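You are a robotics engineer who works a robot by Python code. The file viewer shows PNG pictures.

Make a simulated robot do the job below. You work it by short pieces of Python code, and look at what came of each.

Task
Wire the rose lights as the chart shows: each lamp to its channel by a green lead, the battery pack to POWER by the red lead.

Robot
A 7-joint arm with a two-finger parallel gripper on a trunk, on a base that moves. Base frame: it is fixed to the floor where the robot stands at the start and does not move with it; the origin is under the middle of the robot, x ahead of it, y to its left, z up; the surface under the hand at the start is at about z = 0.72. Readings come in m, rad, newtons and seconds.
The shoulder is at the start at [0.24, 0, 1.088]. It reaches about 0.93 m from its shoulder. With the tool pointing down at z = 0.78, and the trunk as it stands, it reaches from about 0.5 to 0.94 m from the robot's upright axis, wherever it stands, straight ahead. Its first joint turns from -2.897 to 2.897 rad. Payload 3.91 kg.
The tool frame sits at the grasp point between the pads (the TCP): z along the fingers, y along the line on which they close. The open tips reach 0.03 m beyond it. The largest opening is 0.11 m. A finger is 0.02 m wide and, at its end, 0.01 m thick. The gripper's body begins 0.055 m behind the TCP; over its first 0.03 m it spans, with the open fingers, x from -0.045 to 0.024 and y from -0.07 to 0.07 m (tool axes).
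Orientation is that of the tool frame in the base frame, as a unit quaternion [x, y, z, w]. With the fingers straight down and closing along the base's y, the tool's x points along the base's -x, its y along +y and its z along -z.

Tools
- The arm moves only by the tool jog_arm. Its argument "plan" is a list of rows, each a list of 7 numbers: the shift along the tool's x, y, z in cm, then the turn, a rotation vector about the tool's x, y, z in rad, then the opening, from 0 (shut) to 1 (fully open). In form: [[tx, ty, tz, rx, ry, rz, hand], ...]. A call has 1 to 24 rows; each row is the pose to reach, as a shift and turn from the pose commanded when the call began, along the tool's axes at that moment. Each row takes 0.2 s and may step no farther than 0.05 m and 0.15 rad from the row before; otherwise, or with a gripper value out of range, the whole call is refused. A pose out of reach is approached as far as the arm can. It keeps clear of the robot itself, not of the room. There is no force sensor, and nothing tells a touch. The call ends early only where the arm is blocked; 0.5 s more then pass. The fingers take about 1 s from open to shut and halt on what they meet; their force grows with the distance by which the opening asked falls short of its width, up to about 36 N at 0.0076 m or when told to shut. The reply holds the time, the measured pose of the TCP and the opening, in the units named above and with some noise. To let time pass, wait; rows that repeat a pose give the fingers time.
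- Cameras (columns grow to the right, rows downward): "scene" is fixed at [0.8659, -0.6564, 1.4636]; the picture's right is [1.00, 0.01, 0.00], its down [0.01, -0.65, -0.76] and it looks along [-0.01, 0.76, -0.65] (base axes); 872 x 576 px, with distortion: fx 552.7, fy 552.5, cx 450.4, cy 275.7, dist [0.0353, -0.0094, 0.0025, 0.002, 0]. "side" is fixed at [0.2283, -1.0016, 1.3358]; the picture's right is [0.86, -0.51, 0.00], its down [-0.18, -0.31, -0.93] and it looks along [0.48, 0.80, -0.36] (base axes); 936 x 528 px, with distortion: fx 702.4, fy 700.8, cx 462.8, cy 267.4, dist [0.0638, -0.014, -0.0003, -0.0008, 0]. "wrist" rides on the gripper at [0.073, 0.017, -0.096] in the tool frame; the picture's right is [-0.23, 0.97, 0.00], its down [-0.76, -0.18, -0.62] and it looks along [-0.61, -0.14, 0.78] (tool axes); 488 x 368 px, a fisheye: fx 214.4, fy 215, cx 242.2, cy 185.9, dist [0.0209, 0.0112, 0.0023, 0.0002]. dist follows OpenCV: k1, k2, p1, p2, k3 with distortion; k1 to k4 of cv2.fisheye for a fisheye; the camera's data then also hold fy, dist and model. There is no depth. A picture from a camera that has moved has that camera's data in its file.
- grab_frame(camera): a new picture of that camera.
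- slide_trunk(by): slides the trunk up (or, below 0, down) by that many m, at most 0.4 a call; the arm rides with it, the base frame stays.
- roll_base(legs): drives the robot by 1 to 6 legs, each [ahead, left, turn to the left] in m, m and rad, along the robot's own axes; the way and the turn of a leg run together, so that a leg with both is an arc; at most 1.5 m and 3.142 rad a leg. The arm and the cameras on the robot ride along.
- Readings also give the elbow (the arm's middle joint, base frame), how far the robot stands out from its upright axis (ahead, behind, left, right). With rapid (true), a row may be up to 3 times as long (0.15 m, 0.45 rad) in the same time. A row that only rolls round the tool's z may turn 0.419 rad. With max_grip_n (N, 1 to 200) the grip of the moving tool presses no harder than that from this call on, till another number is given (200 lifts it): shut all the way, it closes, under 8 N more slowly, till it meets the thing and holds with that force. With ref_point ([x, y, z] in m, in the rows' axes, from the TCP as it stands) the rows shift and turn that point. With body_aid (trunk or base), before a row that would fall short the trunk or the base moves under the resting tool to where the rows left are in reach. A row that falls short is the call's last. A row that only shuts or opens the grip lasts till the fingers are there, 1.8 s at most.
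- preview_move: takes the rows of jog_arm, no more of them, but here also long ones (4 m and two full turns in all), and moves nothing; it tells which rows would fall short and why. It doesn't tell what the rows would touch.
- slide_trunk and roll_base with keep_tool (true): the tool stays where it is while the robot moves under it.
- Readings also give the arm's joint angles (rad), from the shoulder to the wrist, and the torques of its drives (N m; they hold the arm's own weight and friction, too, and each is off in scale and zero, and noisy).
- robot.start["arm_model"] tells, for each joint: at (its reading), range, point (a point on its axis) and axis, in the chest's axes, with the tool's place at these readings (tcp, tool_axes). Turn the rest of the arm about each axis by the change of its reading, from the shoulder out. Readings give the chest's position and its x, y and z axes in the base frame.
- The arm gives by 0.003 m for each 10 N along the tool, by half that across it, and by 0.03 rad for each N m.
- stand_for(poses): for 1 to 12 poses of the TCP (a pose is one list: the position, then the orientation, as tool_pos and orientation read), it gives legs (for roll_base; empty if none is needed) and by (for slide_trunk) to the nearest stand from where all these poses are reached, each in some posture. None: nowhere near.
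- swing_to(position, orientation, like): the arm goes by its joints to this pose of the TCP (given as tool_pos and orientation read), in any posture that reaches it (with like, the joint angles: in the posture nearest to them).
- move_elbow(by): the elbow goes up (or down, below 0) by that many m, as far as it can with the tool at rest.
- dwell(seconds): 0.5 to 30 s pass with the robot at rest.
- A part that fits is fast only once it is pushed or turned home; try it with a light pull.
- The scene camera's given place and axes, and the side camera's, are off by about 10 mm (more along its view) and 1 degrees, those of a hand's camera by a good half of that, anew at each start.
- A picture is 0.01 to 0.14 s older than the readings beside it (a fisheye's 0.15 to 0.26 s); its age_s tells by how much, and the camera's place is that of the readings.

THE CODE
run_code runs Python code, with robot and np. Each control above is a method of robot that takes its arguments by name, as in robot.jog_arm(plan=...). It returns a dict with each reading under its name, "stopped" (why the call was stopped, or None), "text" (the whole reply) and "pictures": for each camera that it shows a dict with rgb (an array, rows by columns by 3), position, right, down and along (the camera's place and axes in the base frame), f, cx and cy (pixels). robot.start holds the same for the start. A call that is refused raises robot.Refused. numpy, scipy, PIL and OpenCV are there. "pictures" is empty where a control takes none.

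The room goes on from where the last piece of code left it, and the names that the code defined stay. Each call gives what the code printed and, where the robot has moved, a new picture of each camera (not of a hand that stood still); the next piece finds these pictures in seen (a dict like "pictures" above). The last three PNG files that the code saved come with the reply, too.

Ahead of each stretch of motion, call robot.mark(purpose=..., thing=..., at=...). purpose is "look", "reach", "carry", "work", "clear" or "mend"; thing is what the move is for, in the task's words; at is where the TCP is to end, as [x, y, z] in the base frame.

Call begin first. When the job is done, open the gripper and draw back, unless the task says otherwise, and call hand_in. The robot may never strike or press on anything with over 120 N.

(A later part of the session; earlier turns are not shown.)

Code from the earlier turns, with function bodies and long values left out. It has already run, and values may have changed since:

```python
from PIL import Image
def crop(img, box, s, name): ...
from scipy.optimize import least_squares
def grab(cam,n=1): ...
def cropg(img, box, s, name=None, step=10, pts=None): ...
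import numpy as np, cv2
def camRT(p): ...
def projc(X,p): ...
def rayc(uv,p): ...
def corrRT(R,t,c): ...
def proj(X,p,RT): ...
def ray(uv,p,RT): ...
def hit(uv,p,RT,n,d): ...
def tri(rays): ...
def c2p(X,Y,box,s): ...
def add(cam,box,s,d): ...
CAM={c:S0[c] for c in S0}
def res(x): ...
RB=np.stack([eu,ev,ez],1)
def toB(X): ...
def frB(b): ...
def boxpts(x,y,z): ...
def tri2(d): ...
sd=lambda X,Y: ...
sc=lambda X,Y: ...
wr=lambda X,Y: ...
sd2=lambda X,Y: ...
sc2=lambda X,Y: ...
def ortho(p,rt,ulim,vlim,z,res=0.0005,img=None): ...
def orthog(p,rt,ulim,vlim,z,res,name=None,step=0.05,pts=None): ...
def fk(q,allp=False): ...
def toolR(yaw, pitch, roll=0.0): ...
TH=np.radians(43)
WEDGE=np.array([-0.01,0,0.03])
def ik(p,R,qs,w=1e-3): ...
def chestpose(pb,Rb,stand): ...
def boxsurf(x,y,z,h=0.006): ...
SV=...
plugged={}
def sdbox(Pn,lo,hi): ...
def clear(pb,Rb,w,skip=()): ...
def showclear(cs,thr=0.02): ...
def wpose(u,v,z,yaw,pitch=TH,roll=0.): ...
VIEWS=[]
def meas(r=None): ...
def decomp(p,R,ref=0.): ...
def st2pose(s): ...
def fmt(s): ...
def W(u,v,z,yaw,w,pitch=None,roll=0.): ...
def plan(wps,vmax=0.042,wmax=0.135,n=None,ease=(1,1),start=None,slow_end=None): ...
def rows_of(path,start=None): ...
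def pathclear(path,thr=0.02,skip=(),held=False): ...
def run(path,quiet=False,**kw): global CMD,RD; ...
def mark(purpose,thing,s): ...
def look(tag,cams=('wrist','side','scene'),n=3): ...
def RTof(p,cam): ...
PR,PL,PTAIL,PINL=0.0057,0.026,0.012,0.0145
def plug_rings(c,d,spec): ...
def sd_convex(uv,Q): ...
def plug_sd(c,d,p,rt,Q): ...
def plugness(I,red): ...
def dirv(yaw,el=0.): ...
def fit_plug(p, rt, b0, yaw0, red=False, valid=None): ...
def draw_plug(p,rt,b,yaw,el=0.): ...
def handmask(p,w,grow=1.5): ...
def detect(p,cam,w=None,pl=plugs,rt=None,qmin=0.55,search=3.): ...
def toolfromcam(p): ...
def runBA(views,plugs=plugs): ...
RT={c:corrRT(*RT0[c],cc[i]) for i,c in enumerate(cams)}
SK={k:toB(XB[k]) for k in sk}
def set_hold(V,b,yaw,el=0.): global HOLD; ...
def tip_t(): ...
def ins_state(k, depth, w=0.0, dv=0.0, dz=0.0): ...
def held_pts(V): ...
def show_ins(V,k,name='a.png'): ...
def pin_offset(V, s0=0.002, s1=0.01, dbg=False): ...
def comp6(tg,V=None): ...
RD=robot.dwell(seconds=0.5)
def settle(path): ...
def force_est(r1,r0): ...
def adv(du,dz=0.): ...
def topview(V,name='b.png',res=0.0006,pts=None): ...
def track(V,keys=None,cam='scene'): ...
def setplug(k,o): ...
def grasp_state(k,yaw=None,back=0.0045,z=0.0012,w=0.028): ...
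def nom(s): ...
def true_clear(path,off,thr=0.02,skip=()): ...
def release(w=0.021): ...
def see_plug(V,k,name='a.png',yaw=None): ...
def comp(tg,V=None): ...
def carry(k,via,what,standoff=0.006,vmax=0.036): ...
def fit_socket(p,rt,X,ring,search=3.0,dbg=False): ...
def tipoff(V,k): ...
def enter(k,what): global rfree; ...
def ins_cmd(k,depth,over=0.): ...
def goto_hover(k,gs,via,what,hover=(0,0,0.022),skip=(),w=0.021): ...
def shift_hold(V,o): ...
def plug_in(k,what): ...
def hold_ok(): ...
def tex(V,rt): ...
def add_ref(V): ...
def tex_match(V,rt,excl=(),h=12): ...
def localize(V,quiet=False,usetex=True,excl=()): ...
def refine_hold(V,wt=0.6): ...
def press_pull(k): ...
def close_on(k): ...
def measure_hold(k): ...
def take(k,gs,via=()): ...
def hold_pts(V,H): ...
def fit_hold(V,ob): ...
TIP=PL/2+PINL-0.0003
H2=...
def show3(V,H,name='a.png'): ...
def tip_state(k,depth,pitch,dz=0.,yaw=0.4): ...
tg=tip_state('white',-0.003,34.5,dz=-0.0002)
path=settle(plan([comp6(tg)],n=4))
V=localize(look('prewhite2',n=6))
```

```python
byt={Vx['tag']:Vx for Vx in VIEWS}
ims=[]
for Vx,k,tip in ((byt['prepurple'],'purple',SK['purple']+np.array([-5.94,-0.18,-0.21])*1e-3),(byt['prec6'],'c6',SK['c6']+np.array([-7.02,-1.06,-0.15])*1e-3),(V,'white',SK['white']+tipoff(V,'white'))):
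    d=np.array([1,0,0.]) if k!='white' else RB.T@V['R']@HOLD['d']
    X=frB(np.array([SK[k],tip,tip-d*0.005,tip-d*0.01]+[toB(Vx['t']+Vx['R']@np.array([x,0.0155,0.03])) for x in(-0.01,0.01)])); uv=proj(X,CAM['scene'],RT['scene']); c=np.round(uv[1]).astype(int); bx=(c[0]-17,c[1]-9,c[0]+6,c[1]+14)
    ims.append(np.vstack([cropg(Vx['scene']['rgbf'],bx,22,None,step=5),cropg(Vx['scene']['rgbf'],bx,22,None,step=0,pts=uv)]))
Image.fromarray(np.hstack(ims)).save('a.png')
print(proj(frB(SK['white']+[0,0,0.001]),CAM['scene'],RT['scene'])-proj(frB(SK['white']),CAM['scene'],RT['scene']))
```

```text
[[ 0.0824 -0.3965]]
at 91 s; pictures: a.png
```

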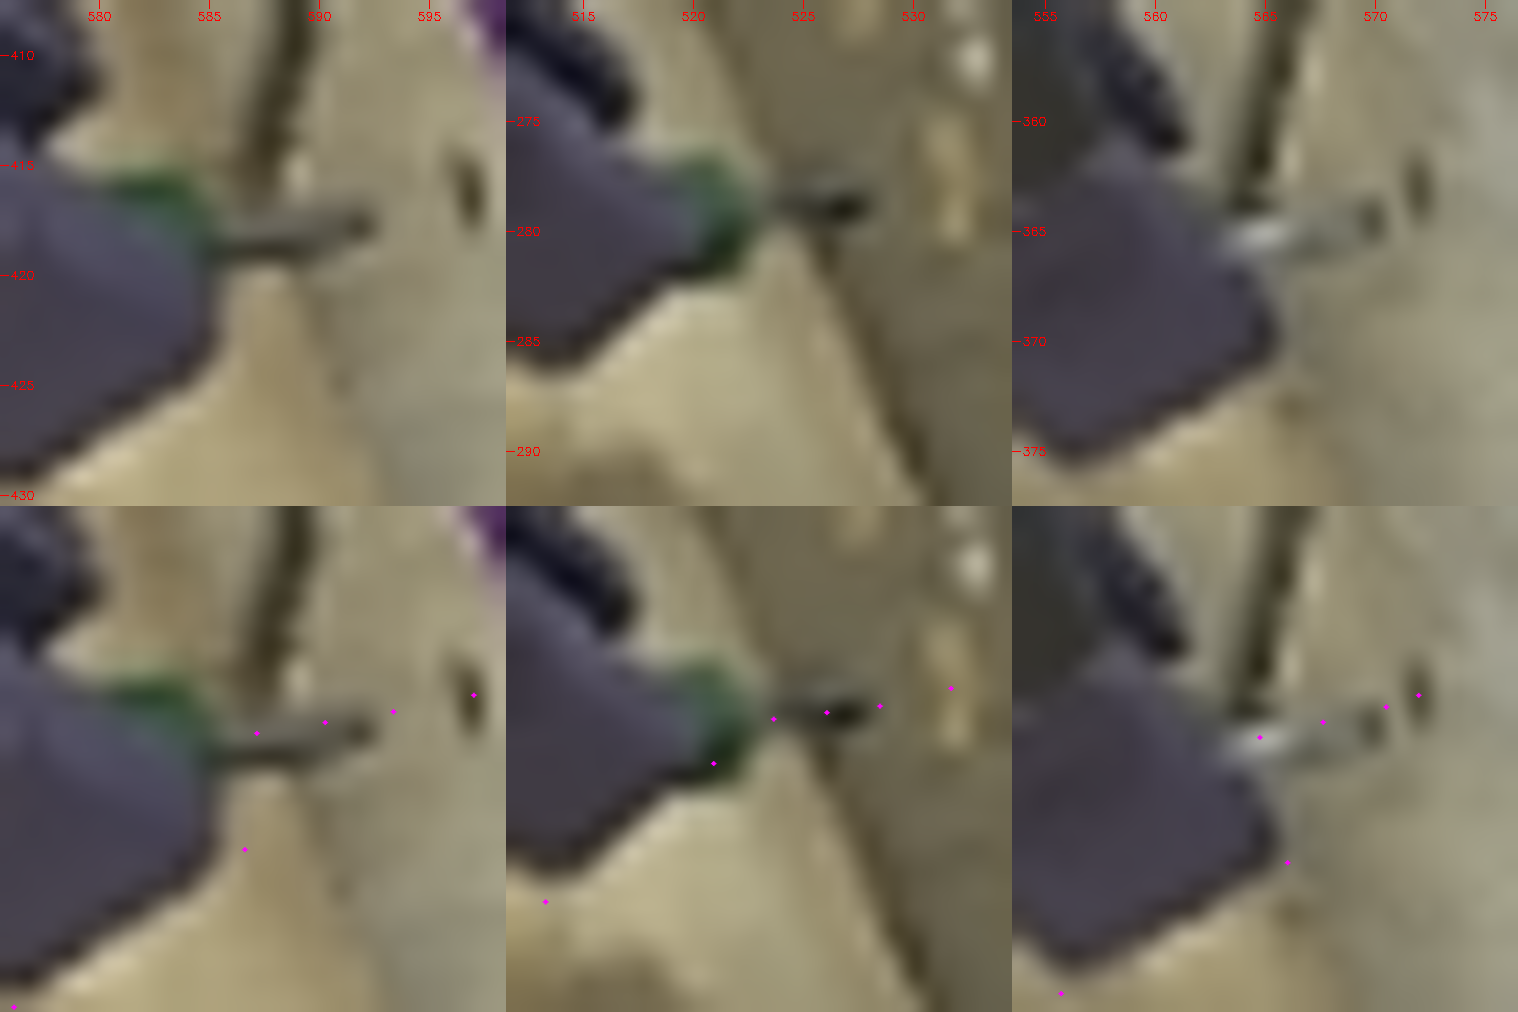

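```python
rfree=V['rd']; HOLD['off']=V['off'].copy()
mark('work','green lead plug into the white lamp',tip_state('white',0.014,43))
path=[comp6(tip_state('white',d,34.7,dz=dz)) for d,dz in ((-0.0018,0),(-0.0004,0.0001),(0.0015,0.0003),(0.0037,0.0007),(0.0056,0.0011))]
print(true_clear(path,V['off'],0.03))
run(settle(path)); plugged['white']='F-'
V=localize(look('inwhite',n=4)); print('tip',tipoff(V,'white')*1e3,'force',force_est(RD,rfree)); show3(V,HOLD)
```

```text
{'body-rose': 11.4, 'fing-row': 8.2}
t 92.7 at [ -24.55 -223.16   33.24   -0.06   34.69   -0.33] err [-2.35 -0.41  0.86 -0.16  0.17 -0.16] w 0.0101 q [1.138, 1.796, -2.192, 1.566, -1.695, 0.414, 0.597]
inwhite vis [ -27.03 -223.12   32.65    0.1    34.4    -0.45] off [-4.84 -0.37  0.27 -0.   -0.13 -0.28] sd [0.14 0.11 0.17] rms 0.15 3 marks, 33 grain 0.39
tip [ 3.3767 -0.354   1.6748] force [1.5 1.4 2.6]
at 93 s; pictures: scene, wrist, side, a.png
```

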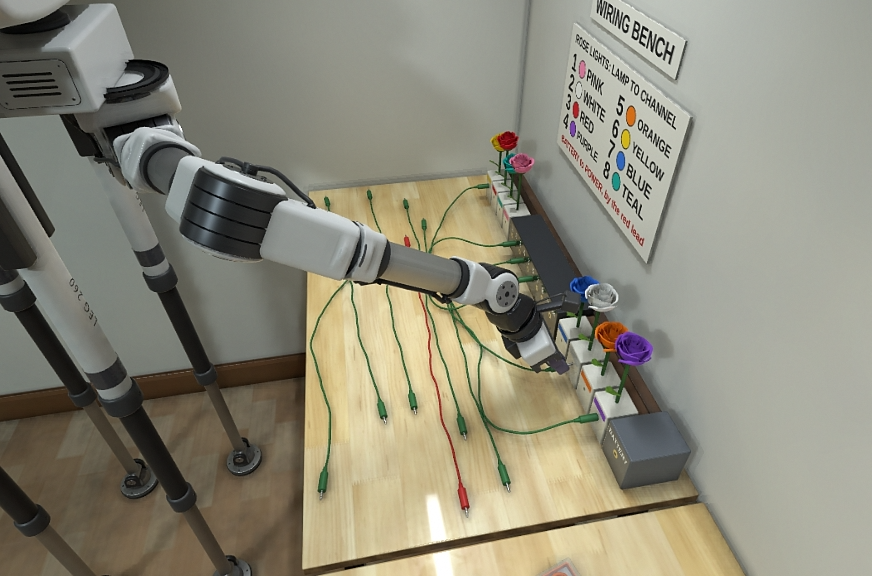

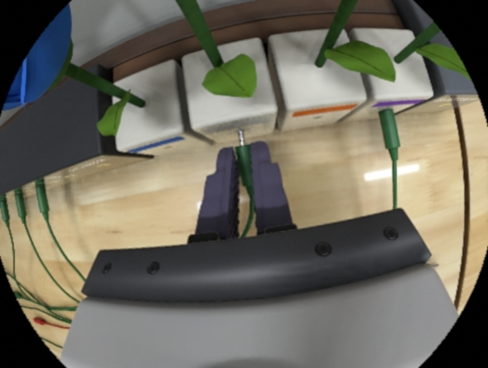

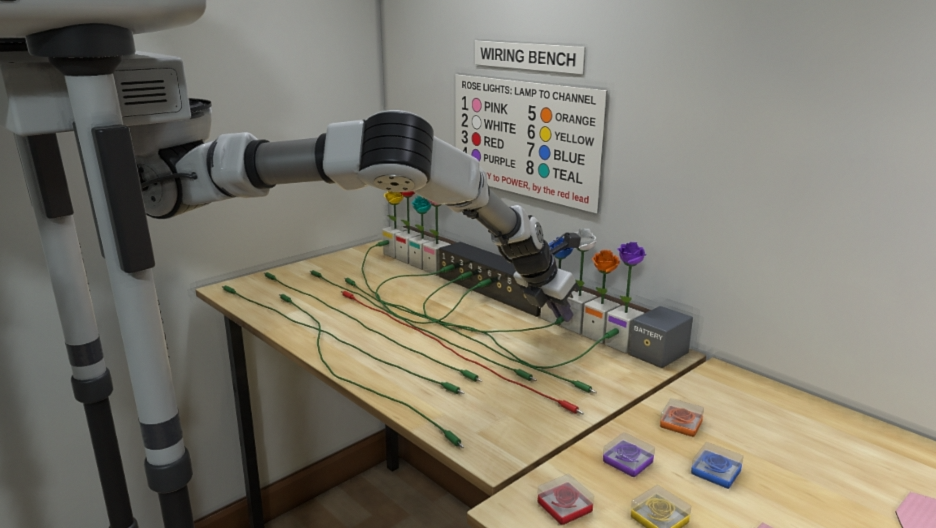

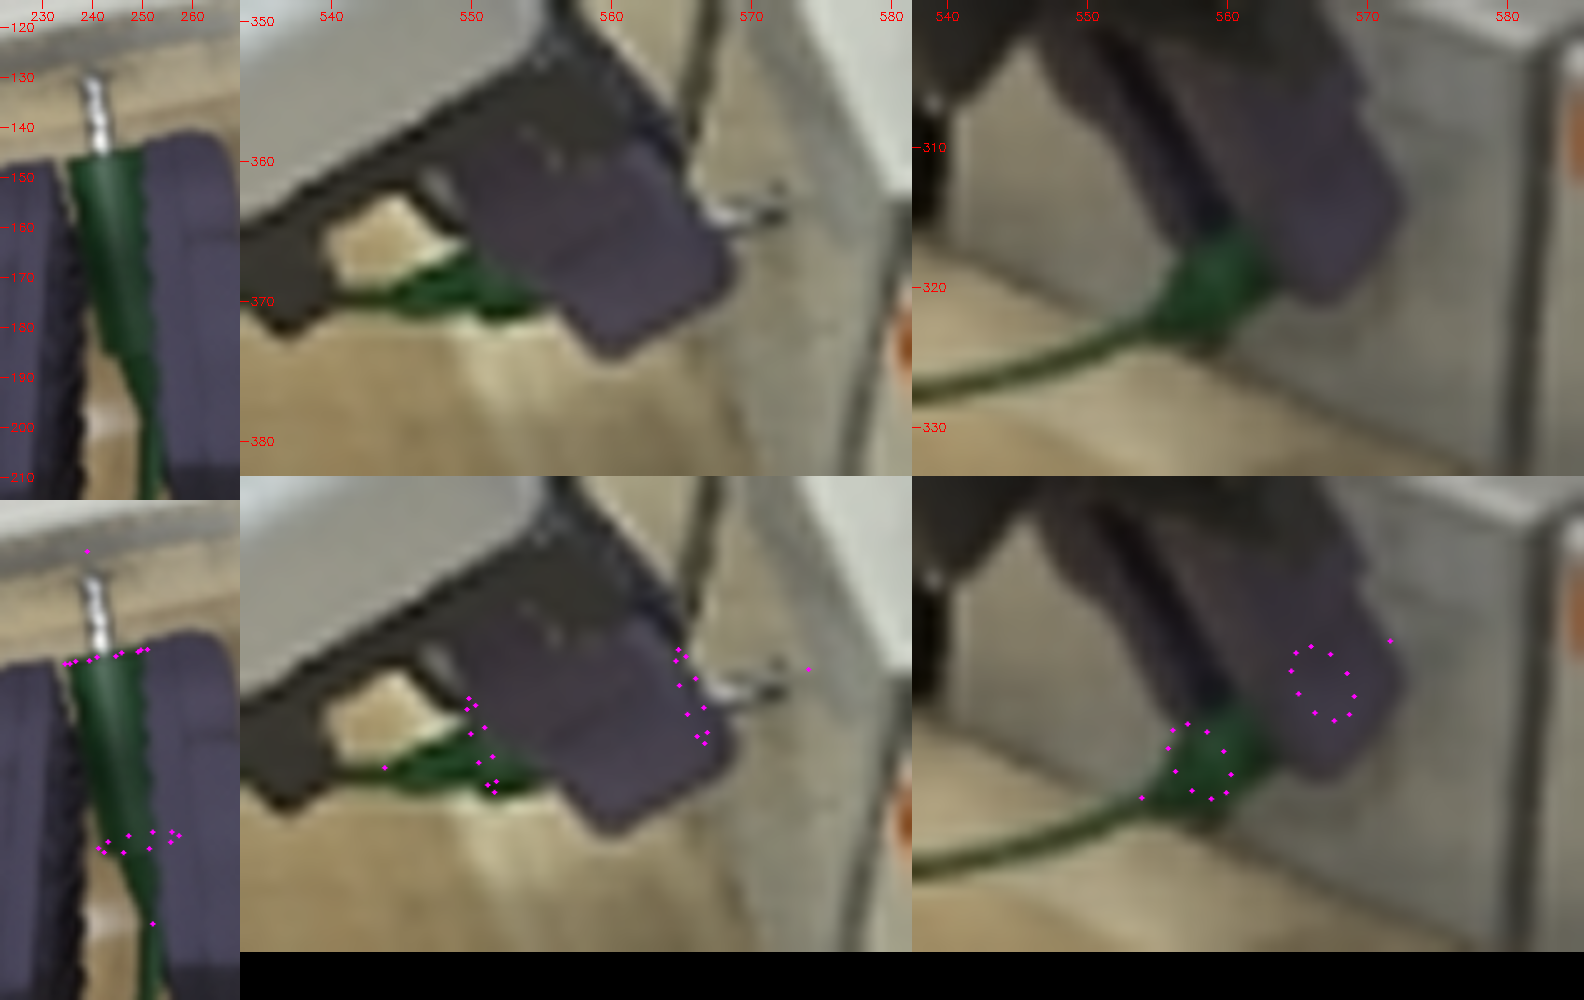

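```python
def ctr_state(k,depth,pitch,dz=0.,yaw=0.3):
    R=toolR(np.radians(yaw),np.radians(pitch)); p=SK[k]+[depth-(PL/2+PINL),0,dz]-R@HOLD['c']
    s=np.r_[p+R@WEDGE,np.radians(yaw),np.radians(pitch),0,0]; s[:6]-=HOLD['off']; return s
path=[ctr_state('white',d,th,dz) for d,th,dz in ((0.0062,34.7,-0.002),(0.0068,34.8,-0.0005),(0.008,35.5,0.0002),(0.009,37.5,0.0003),(0.010,40,0.0003),(0.0107,42.2,0.0003),(0.011,43,0.0003))]
print(true_clear(path,HOLD['off'],0.03,skip=('white',)))
run(settle(path))
V=localize(look('inwhite2',n=4))
HOLD['d']=(RB.T@V['R']).T@np.array([1,0,0.])
print('tip',tipoff(V,'white')*1e3,'force',force_est(RD,byt['prewhite']['rd'])); show3(V,HOLD)
```

```text
{'body-rose': 11.1, 'fing-row': 4.3, 'fing-rose': 29.0}
t 94.6 at [ -20.59 -223.23   34.65   -0.02   42.17   -0.24] err [-4.16 -0.13 -0.84 -0.02 -0.66 -0.07] w 0.0105 q [1.222, 1.709, -2.128, 1.62, -2.08, 0.377, 0.852]
inwhite2 vis [ -23.17 -223.2    33.8     0.03   41.94   -0.25] off [-6.74 -0.1  -1.7   0.04 -0.88 -0.09] sd [0.11 0.15 0.17] rms 0.34 7 marks, 33 grain 0.39
tip [ 6.9225  0.0182 -0.9792] force [7.9 0.1 2.2]
at 95 s; pictures: scene, wrist, side, a.png
```

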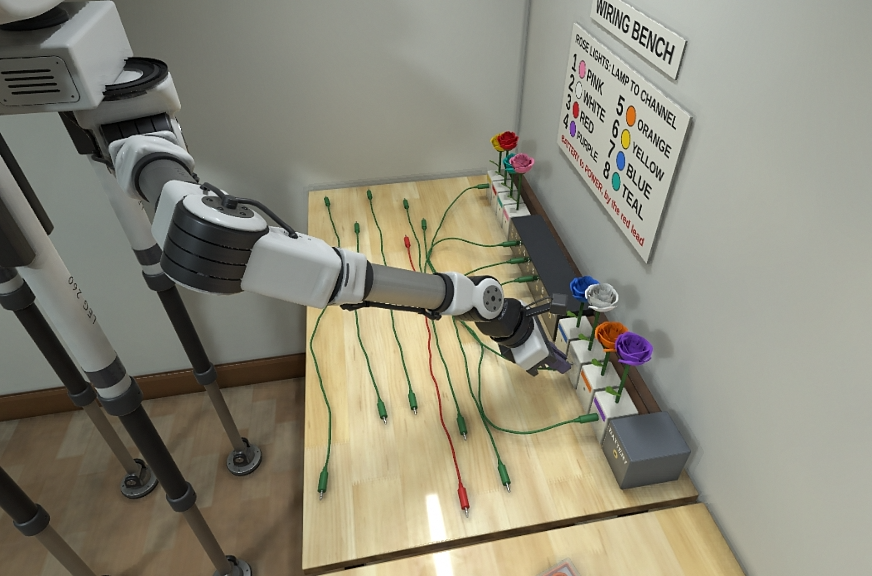

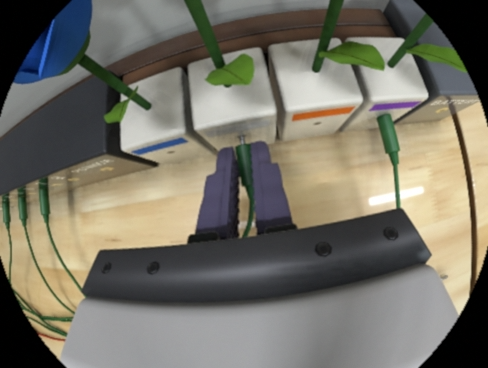

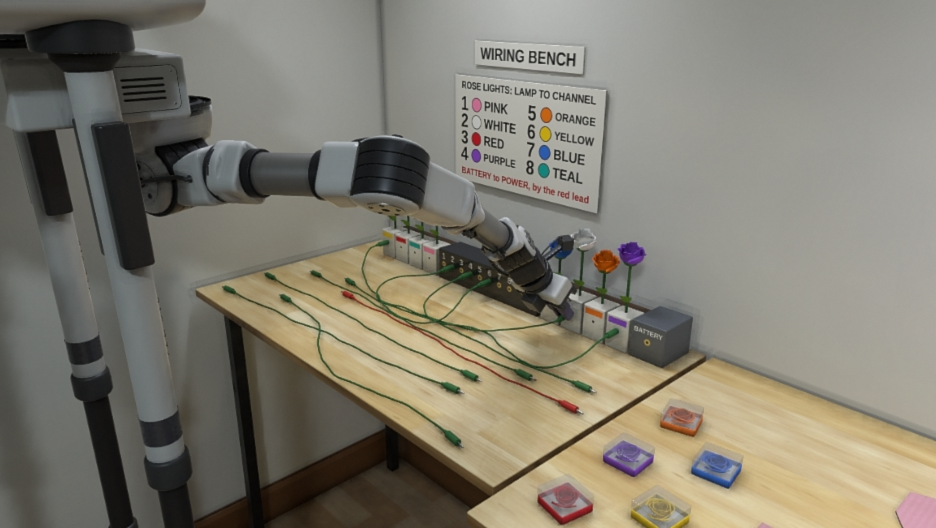

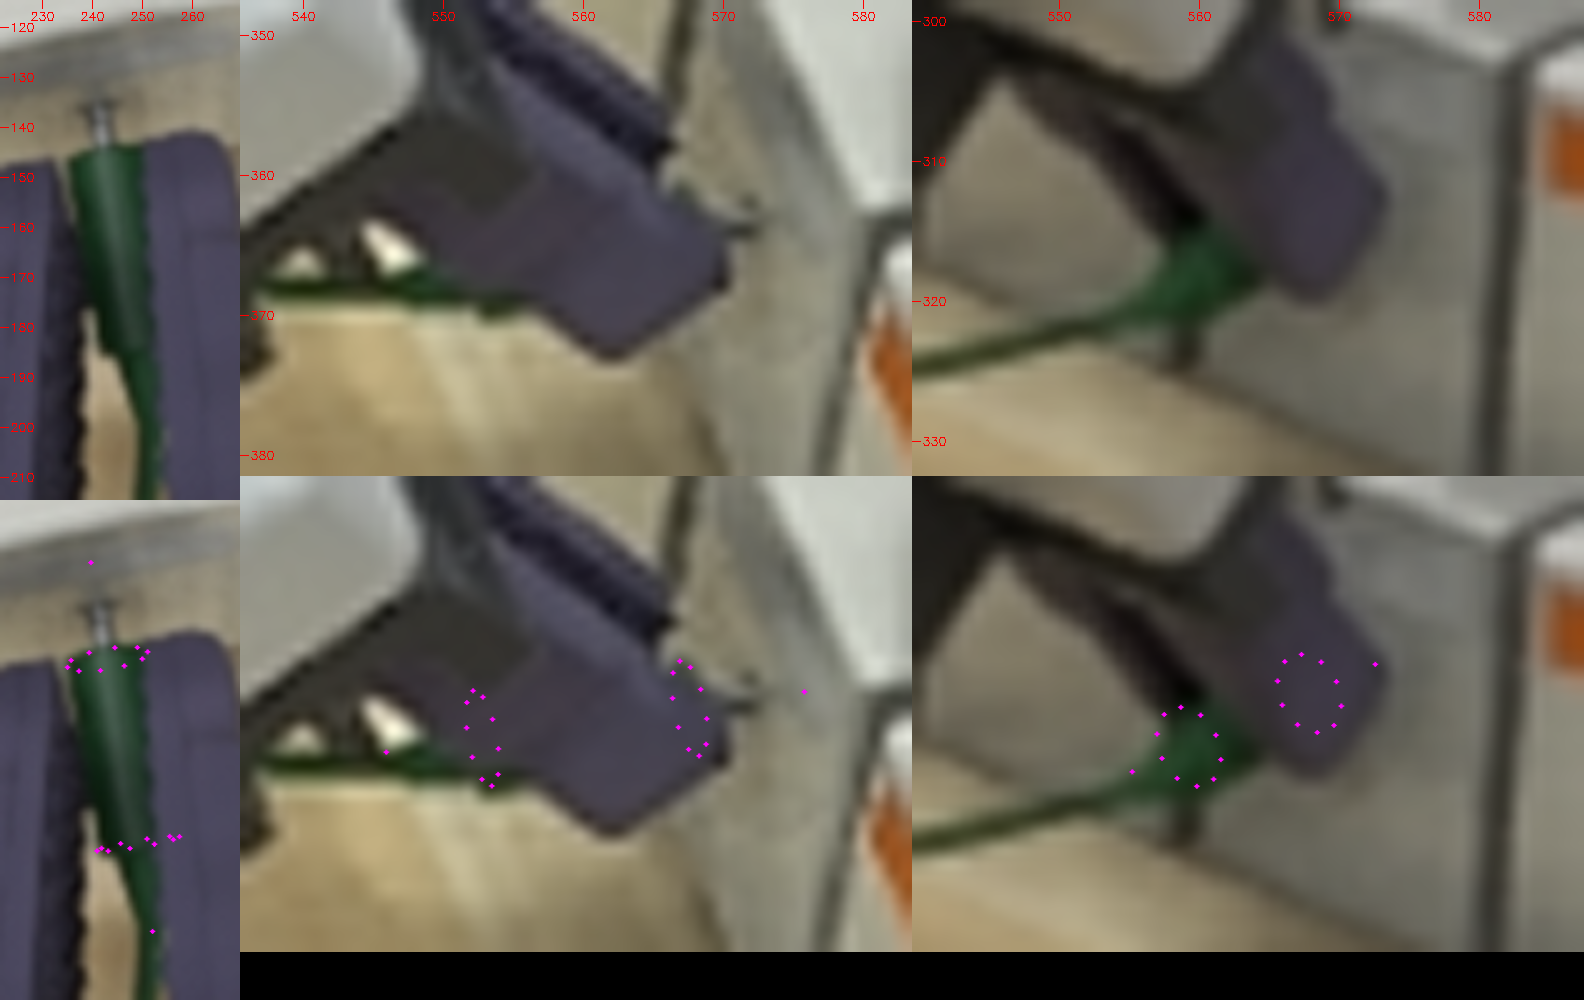

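```python
rfree=byt['prewhite']['rd']
path=[ctr_state('white',d,th,dz) for d,th,dz in ((0.011,42.3,0.0013),(0.0125,42,0.0014),(0.0148,42,0.0008),(0.017,42.2,-0.0002),(0.0185,42.3,-0.0009),(0.0186,42.3,-0.0010))]
run(path)
V=localize(look('homewhite',n=4))
HOLD['d']=(RB.T@V['R']).T@np.array([1,0,0.])
print('tip',tipoff(V,'white')*1e3,'force',force_est(RD,rfree)); show_ins(V,'white')
```

```text
t 96.0 at [ -15.07 -222.91   35.84   -0.17   41.65   -0.26] err [-6.17  0.18  1.62 -0.17 -0.47 -0.09] w 0.0105 q [1.185, 1.733, -2.159, 1.59, -2.025, 0.353, 0.836]
homewhite vis [ -17.7  -223.12   34.82   -0.01   41.4    -0.27] off [-8.81 -0.02  0.59 -0.01 -0.72 -0.11] sd [0.12 0.13 0.14] rms 0.3 6 marks, 31 grain 0.3
tip [12.442   0.0951  0.0187] force [14.1 -1.9 -4.7]
tip - socket (mm) [12.44  0.1   0.02]
at 96 s; pictures: scene, wrist, side, a.png
```

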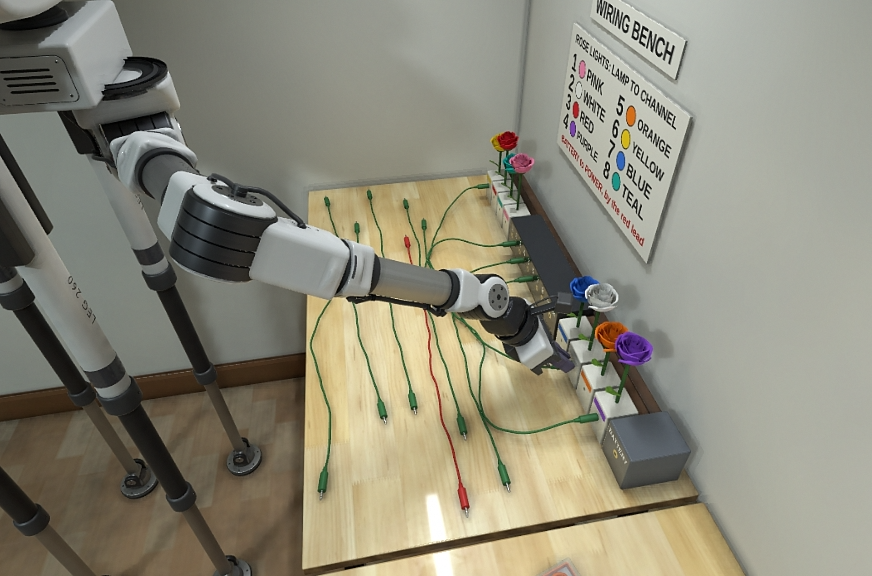

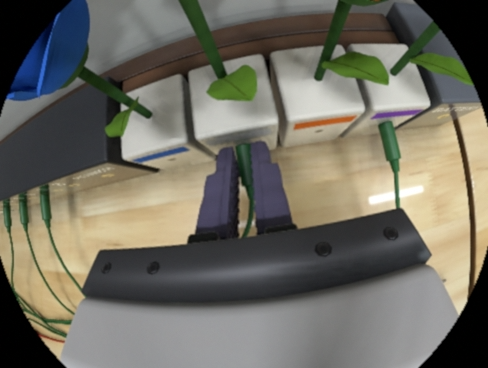

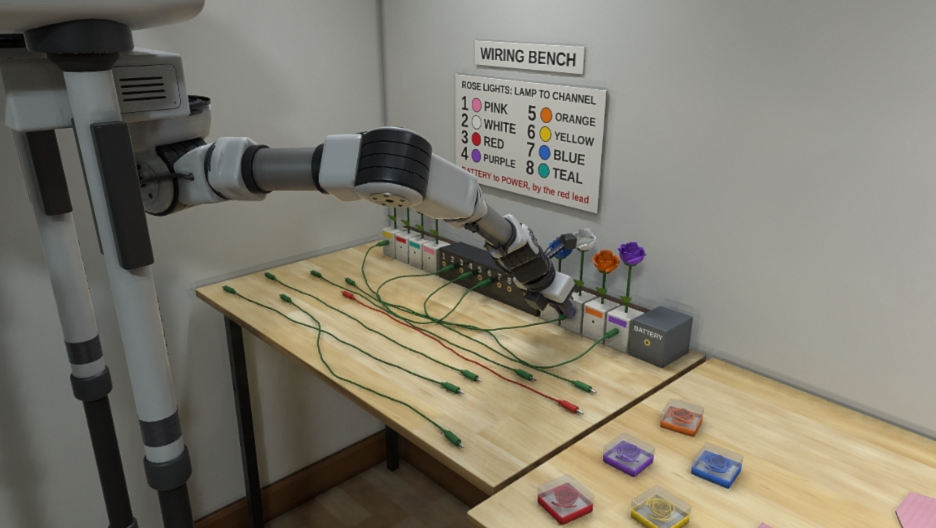

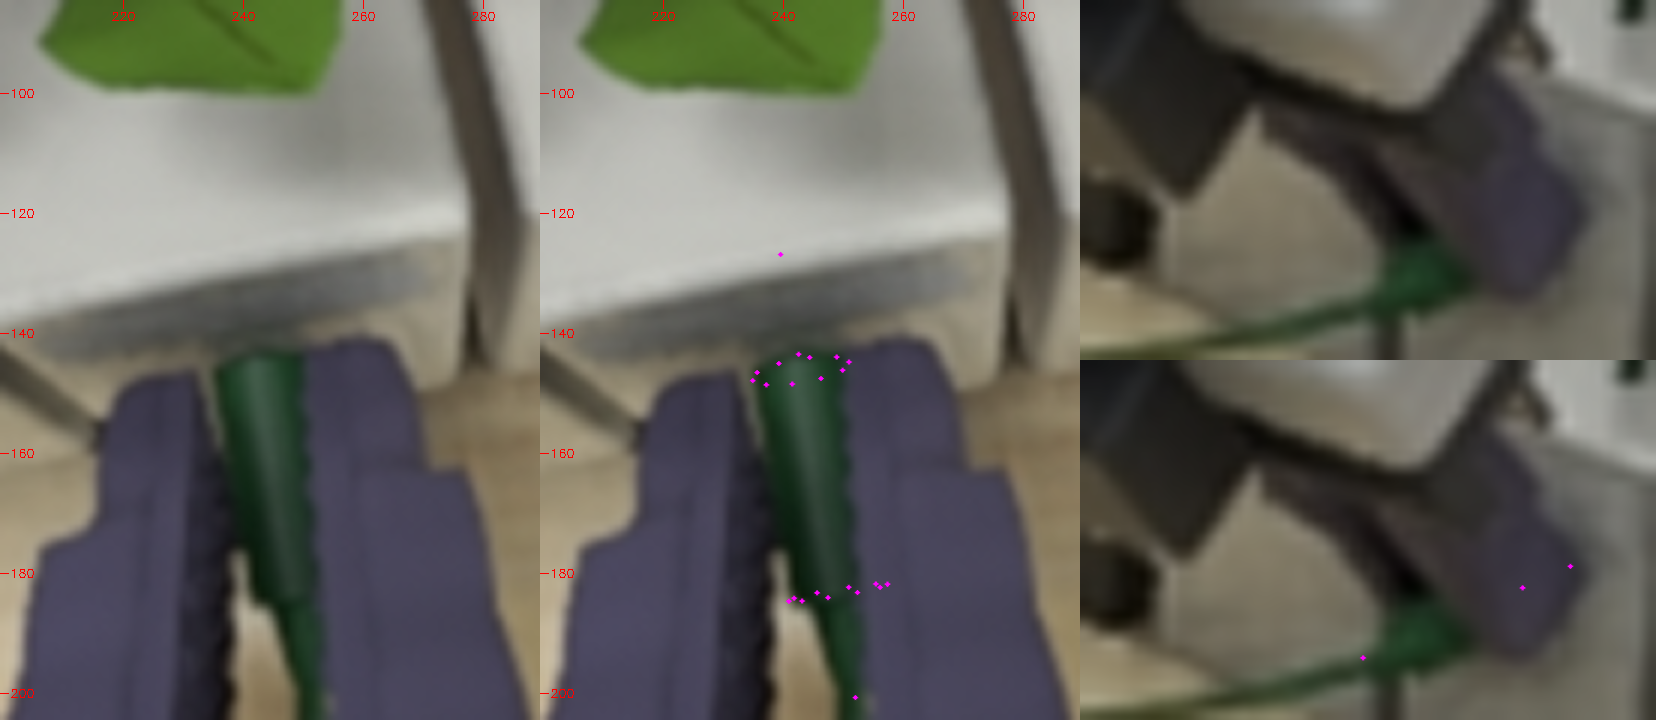

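```python
cropg(V['side']['rgb'],(340,230,640,390),5,'a.png',step=20); topview(V)
for Vx in VIEWS[-5:]: print(Vx['tag'],Vx['rd']['joint torques'],Vx['rd']['joint angles'],fmt(Vx['off']))
```

```text
prewhite [1.86, 19.57, 7.78, -1.56, -0.19, -0.18, -0.31] [1.204, 1.798, -2.231, 1.67, -2.236, 0.274, 1.086] [-2.87  0.44 -0.29  0.08 -0.04  0.01]
prewhite2 [1.43, 20.18, 5.94, -3.21, -0.1, -0.53, -0.38] [1.059, 1.895, -2.363, 1.578, -1.599, 0.253, 0.627] [-2.57 -0.11 -0.47  0.3   0.18  0.17]
inwhite [0.42, 20.83, 8.58, -3.11, -0.32, -1.05, -0.35] [1.138, 1.796, -2.192, 1.566, -1.695, 0.414, 0.597] [-4.84 -0.37  0.27 -0.   -0.13 -0.28]
inwhite2 [0.0, 21.3, 11.56, -3.14, -0.54, -1.48, -0.36] [1.222, 1.709, -2.128, 1.62, -2.08, 0.377, 0.852] [-6.74 -0.1  -1.7   0.04 -0.88 -0.09]
homewhite [-0.28, 19.19, 10.43, -4.4, -0.71, -1.15, -0.31] [1.185, 1.733, -2.159, 1.59, -2.025, 0.353, 0.836] [-8.81 -0.02  0.59 -0.01 -0.72 -0.11]
at 96 s; pictures: a.png, b.png
```

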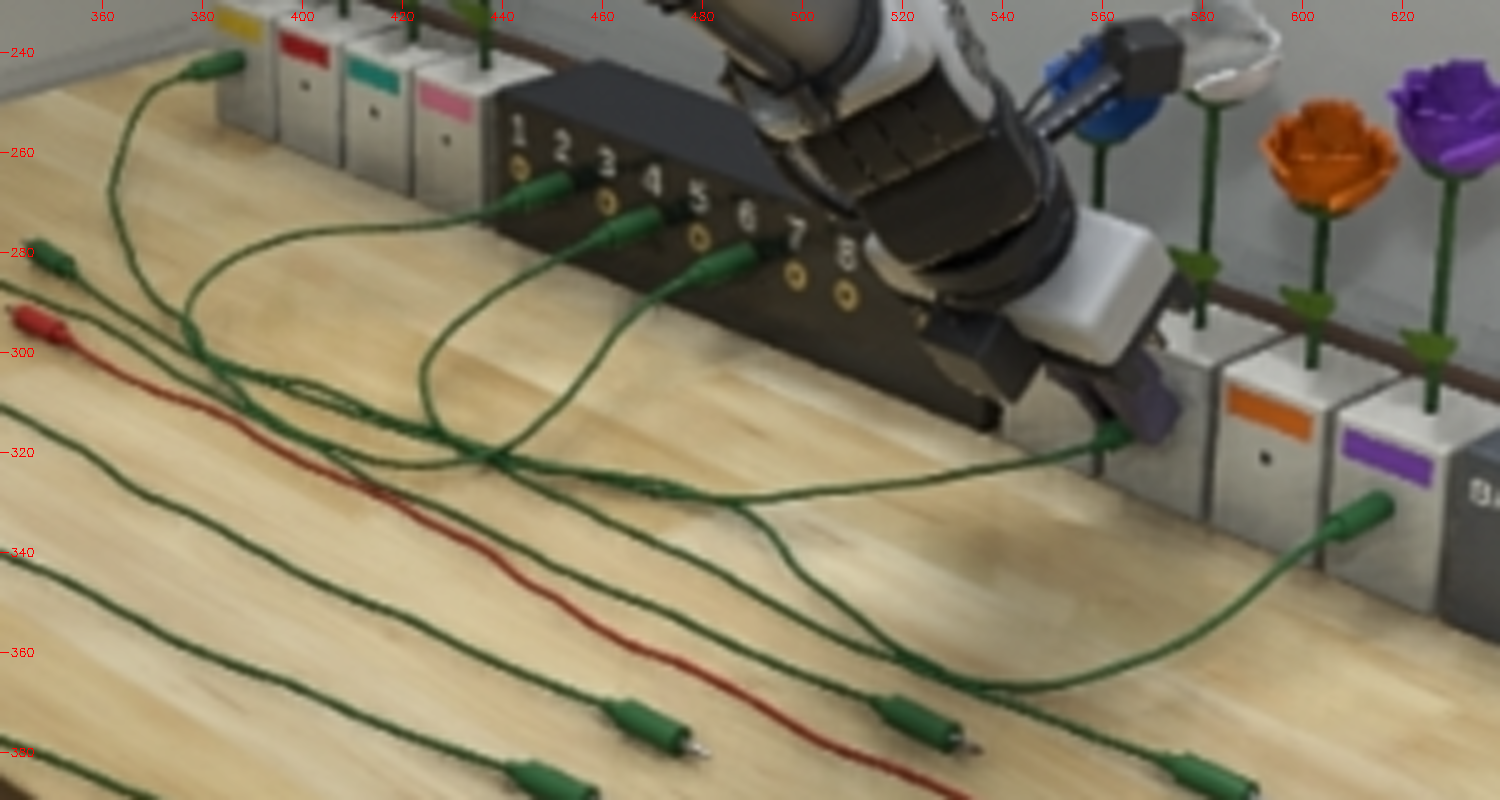

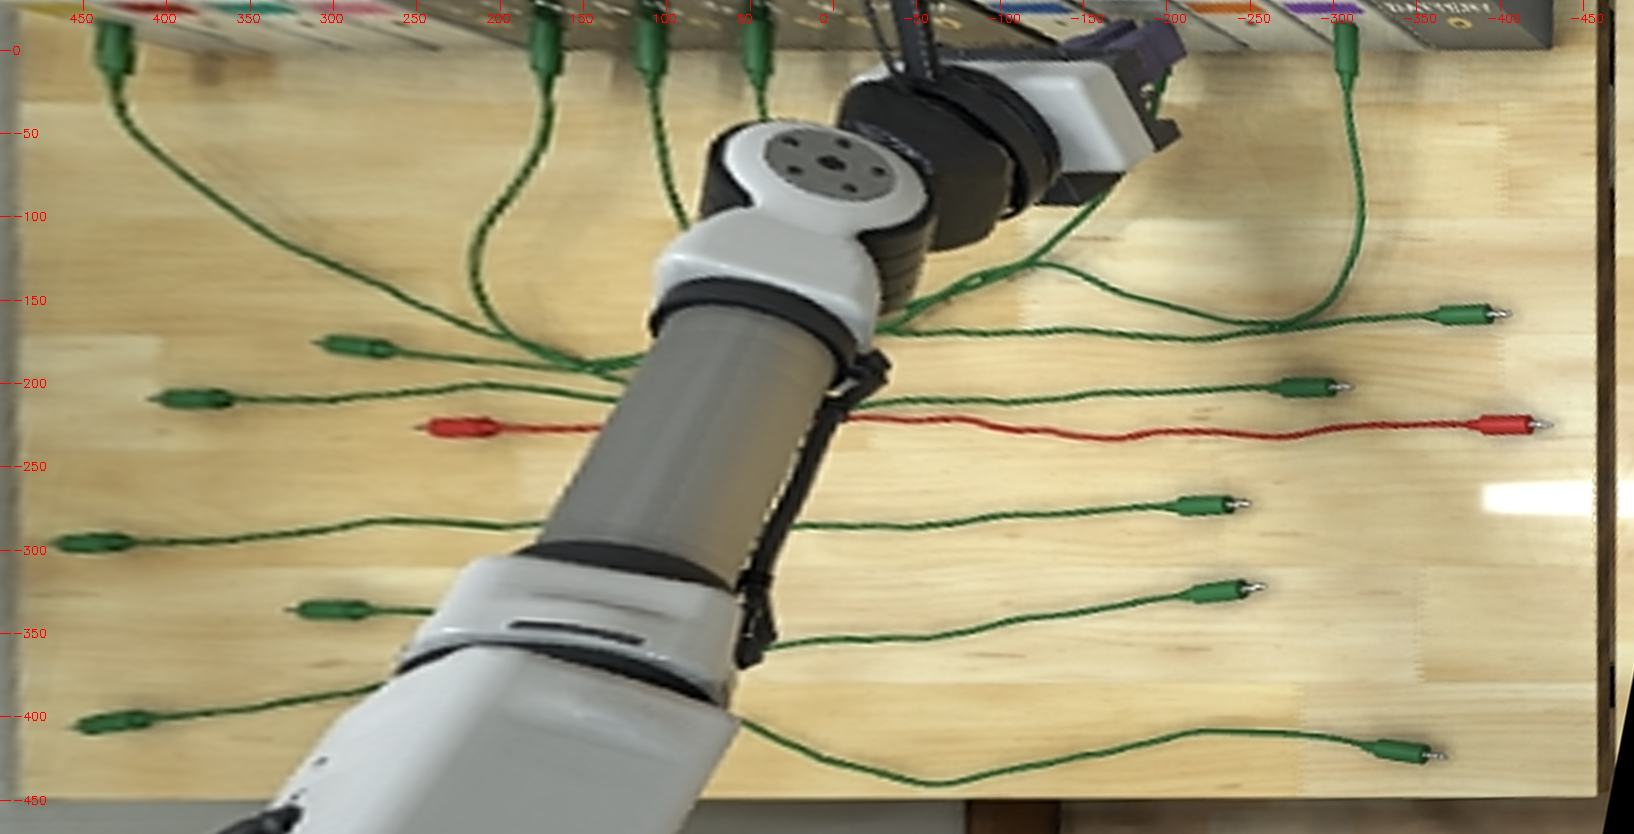

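```python
path=[ctr_state('white',d,th,dz) for d,th,dz in ((0.0196,41.8,-0.0011),(0.0207,41.8,-0.0014),(0.0212,41.9,-0.0016),(0.0213,41.9,-0.0016))]
run(path)
V=localize(look('homewhite2',n=4))
HOLD['d']=(RB.T@V['R']).T@np.array([1,0,0.])
print('tip',tipoff(V,'white')*1e3,'force',force_est(RD,rfree)); show_ins(V,'white')
```

```text
t 97.0 at [ -14.63 -222.66   36.01   -0.03   41.05   -0.13] err [-8.4   0.43  2.37 -0.03 -0.68  0.04] w 0.0105 q [1.171, 1.745, -2.175, 1.58, -1.972, 0.342, 0.806]
  drop c8 [-1.9  0.3]
homewhite2 vis [ -16.6  -223.25   35.09    0.14   40.74    0.15] off [-10.37  -0.16   1.45   0.14  -0.98   0.32] sd [0.13 0.11 0.16] rms 0.29 5 marks, 32 grain 0.36
tip [13.6034 -0.0709  0.2636] force [18.7 -2.5 -5. ]
tip - socket (mm) [13.6  -0.07  0.26]
at 97 s; pictures: scene, wrist, side, a.png
```

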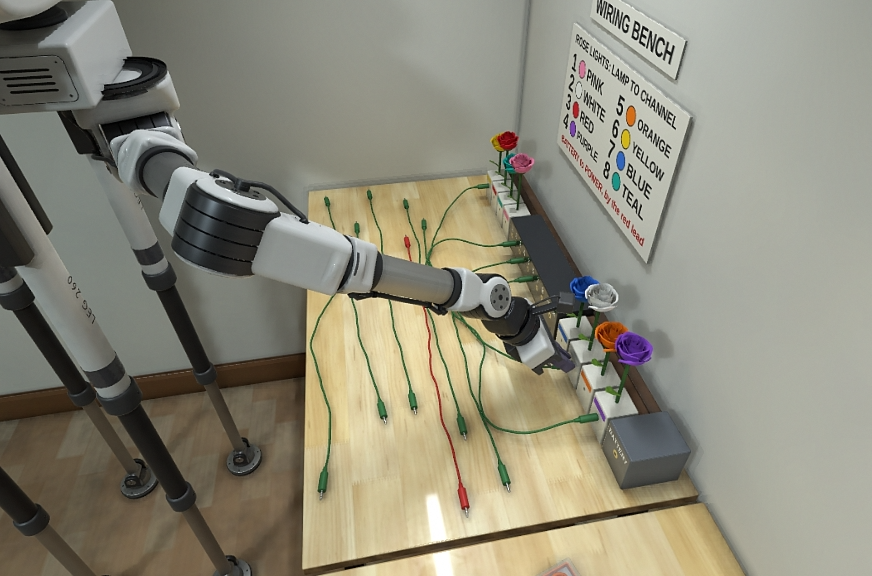

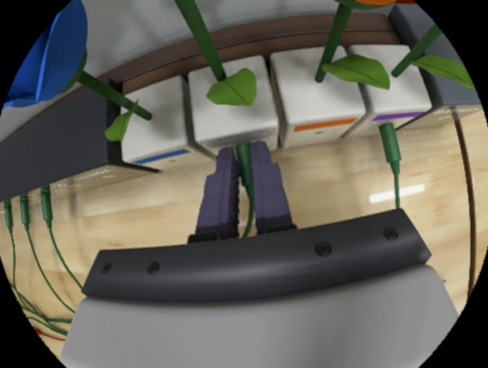

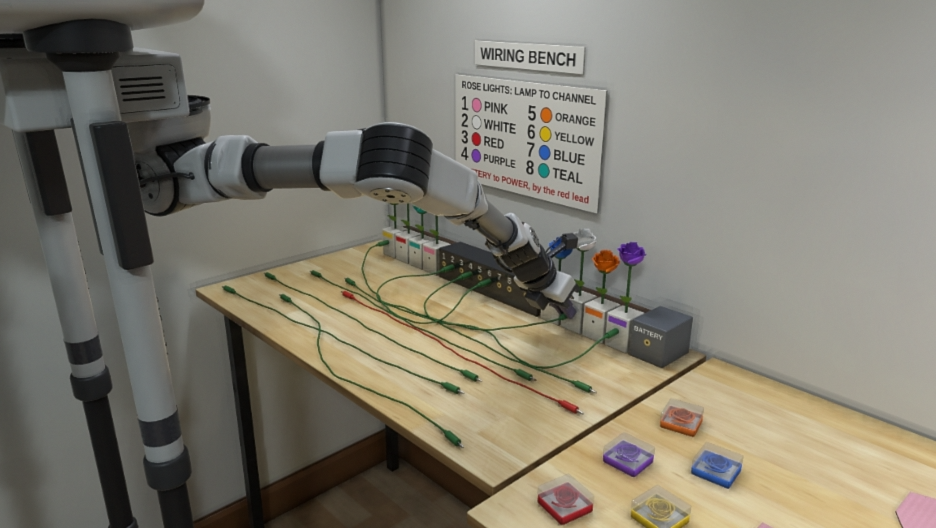

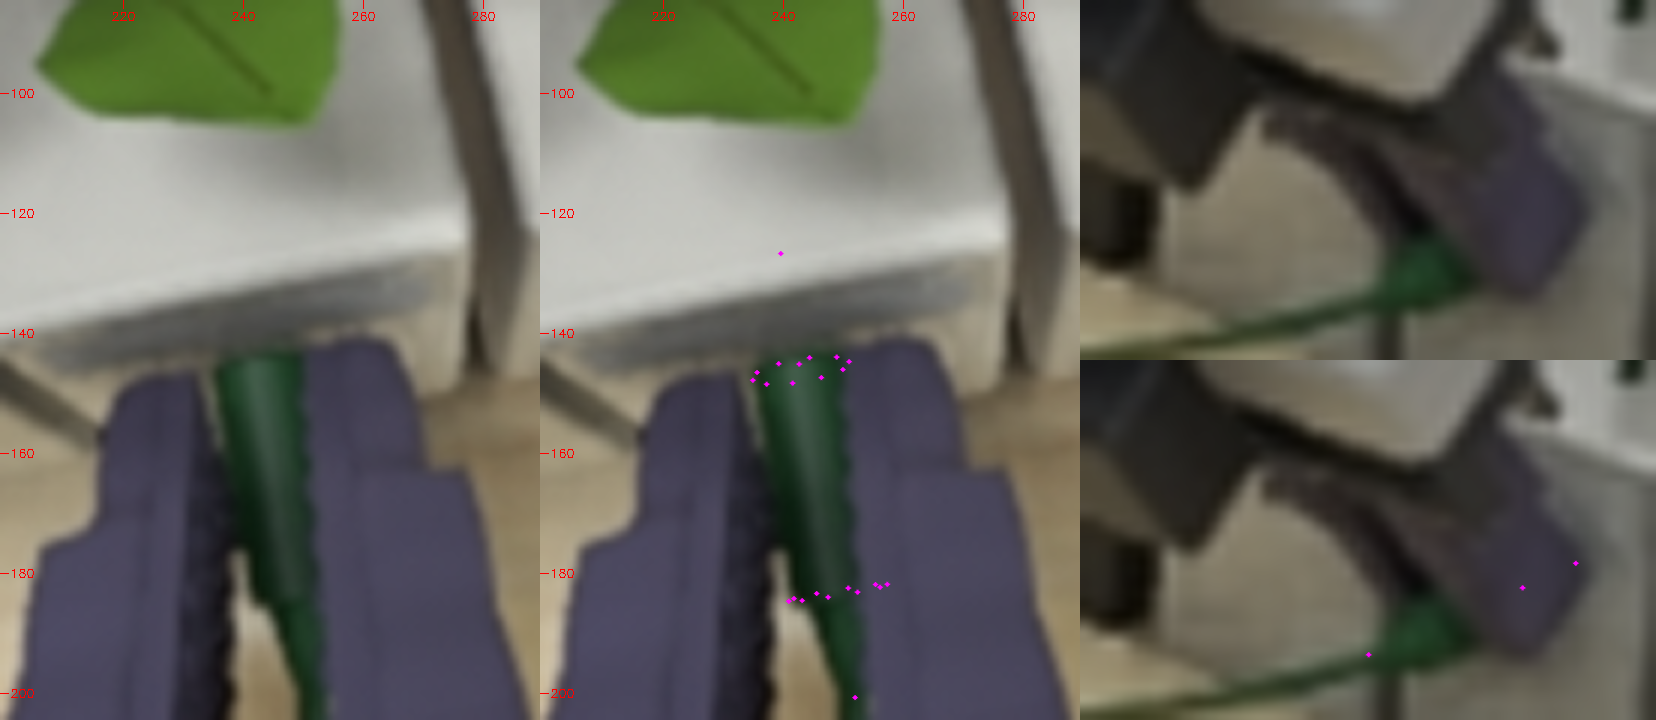

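```python
mark('mend','green lead plug in the white lamp',ctr_state('white',0.011,43))
a=ctr_state('white',0.0165,41.3,-0.0003); b=ctr_state('white',0.0138,41.2,0.0003); c=b.copy(); c[6]=0.017
d=ctr_state('white',0.0118,42.3,0.0003); d[6]=0.017; e=ctr_state('white',0.0105,43,0.0003); e[6]=0.017
run([a,b,c,d,e,e])
V=localize(look('regripwhite',n=4))
o=fit_plug(V['wrist'],V['rt'],SK['white']+[-0.0132,0,0],0.,valid=handmask(V['wrist'],0.019,2)); print('white plug centre - socket',(o[0]-SK['white'])*1e3,np.degrees(o[1]),o[2:])
for kk in ('purple',):
    for Vx in (V,byt['prewhite']):
        oo=fit_plug(Vx['wrist'],Vx['rt'],SK[kk]+[-0.0132,0,0],0.,valid=handmask(Vx['wrist'],0.019,2)); print(kk,(oo[0]-SK[kk])*1e3,np.degrees(oo[1]),oo[2:])
p=V['wrist']; Image.fromarray(np.hstack([cropg(p['rgb'],(200,110,290,205),8,None,step=20),cropg(p['rgb'],(200,110,290,205),8,None,step=20,pts=draw_plug(p,V['rt'],o[0],o[1]))])).save('a.png')
```

```text
t 98.4 at [ -17.04 -224.81   35.4    -0.05   42.81   -0.05] err [-0.11 -1.72 -0.1  -0.05 -0.02  0.12] w 0.0174 q [1.218, 1.709, -2.135, 1.609, -2.091, 0.354, 0.864]
regripwhite vis [ -19.24 -224.67   34.96    0.04   42.25   -0.18] off [-2.31 -1.58 -0.54  0.04 -0.57 -0.01] sd [0.14 0.17 0.17] rms 0.34 7 marks, 29 grain 0.36
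white plug centre - socket [-12.7129  -0.0632   0.    ] 0.1282055133956422 (0.10147784396843819, np.float64(-0.13058263303269407))
purple [-13.8869  -0.6581   0.    ] -0.495942767160345 (0.08557678613680152, np.float64(-0.16157454203402868))
purple [-13.5614  -0.7307   0.    ] -0.11821009418922457 (0.08728235185951831, np.float64(-0.015517192878597166))
at 98 s; pictures: scene, wrist, side, a.png
```

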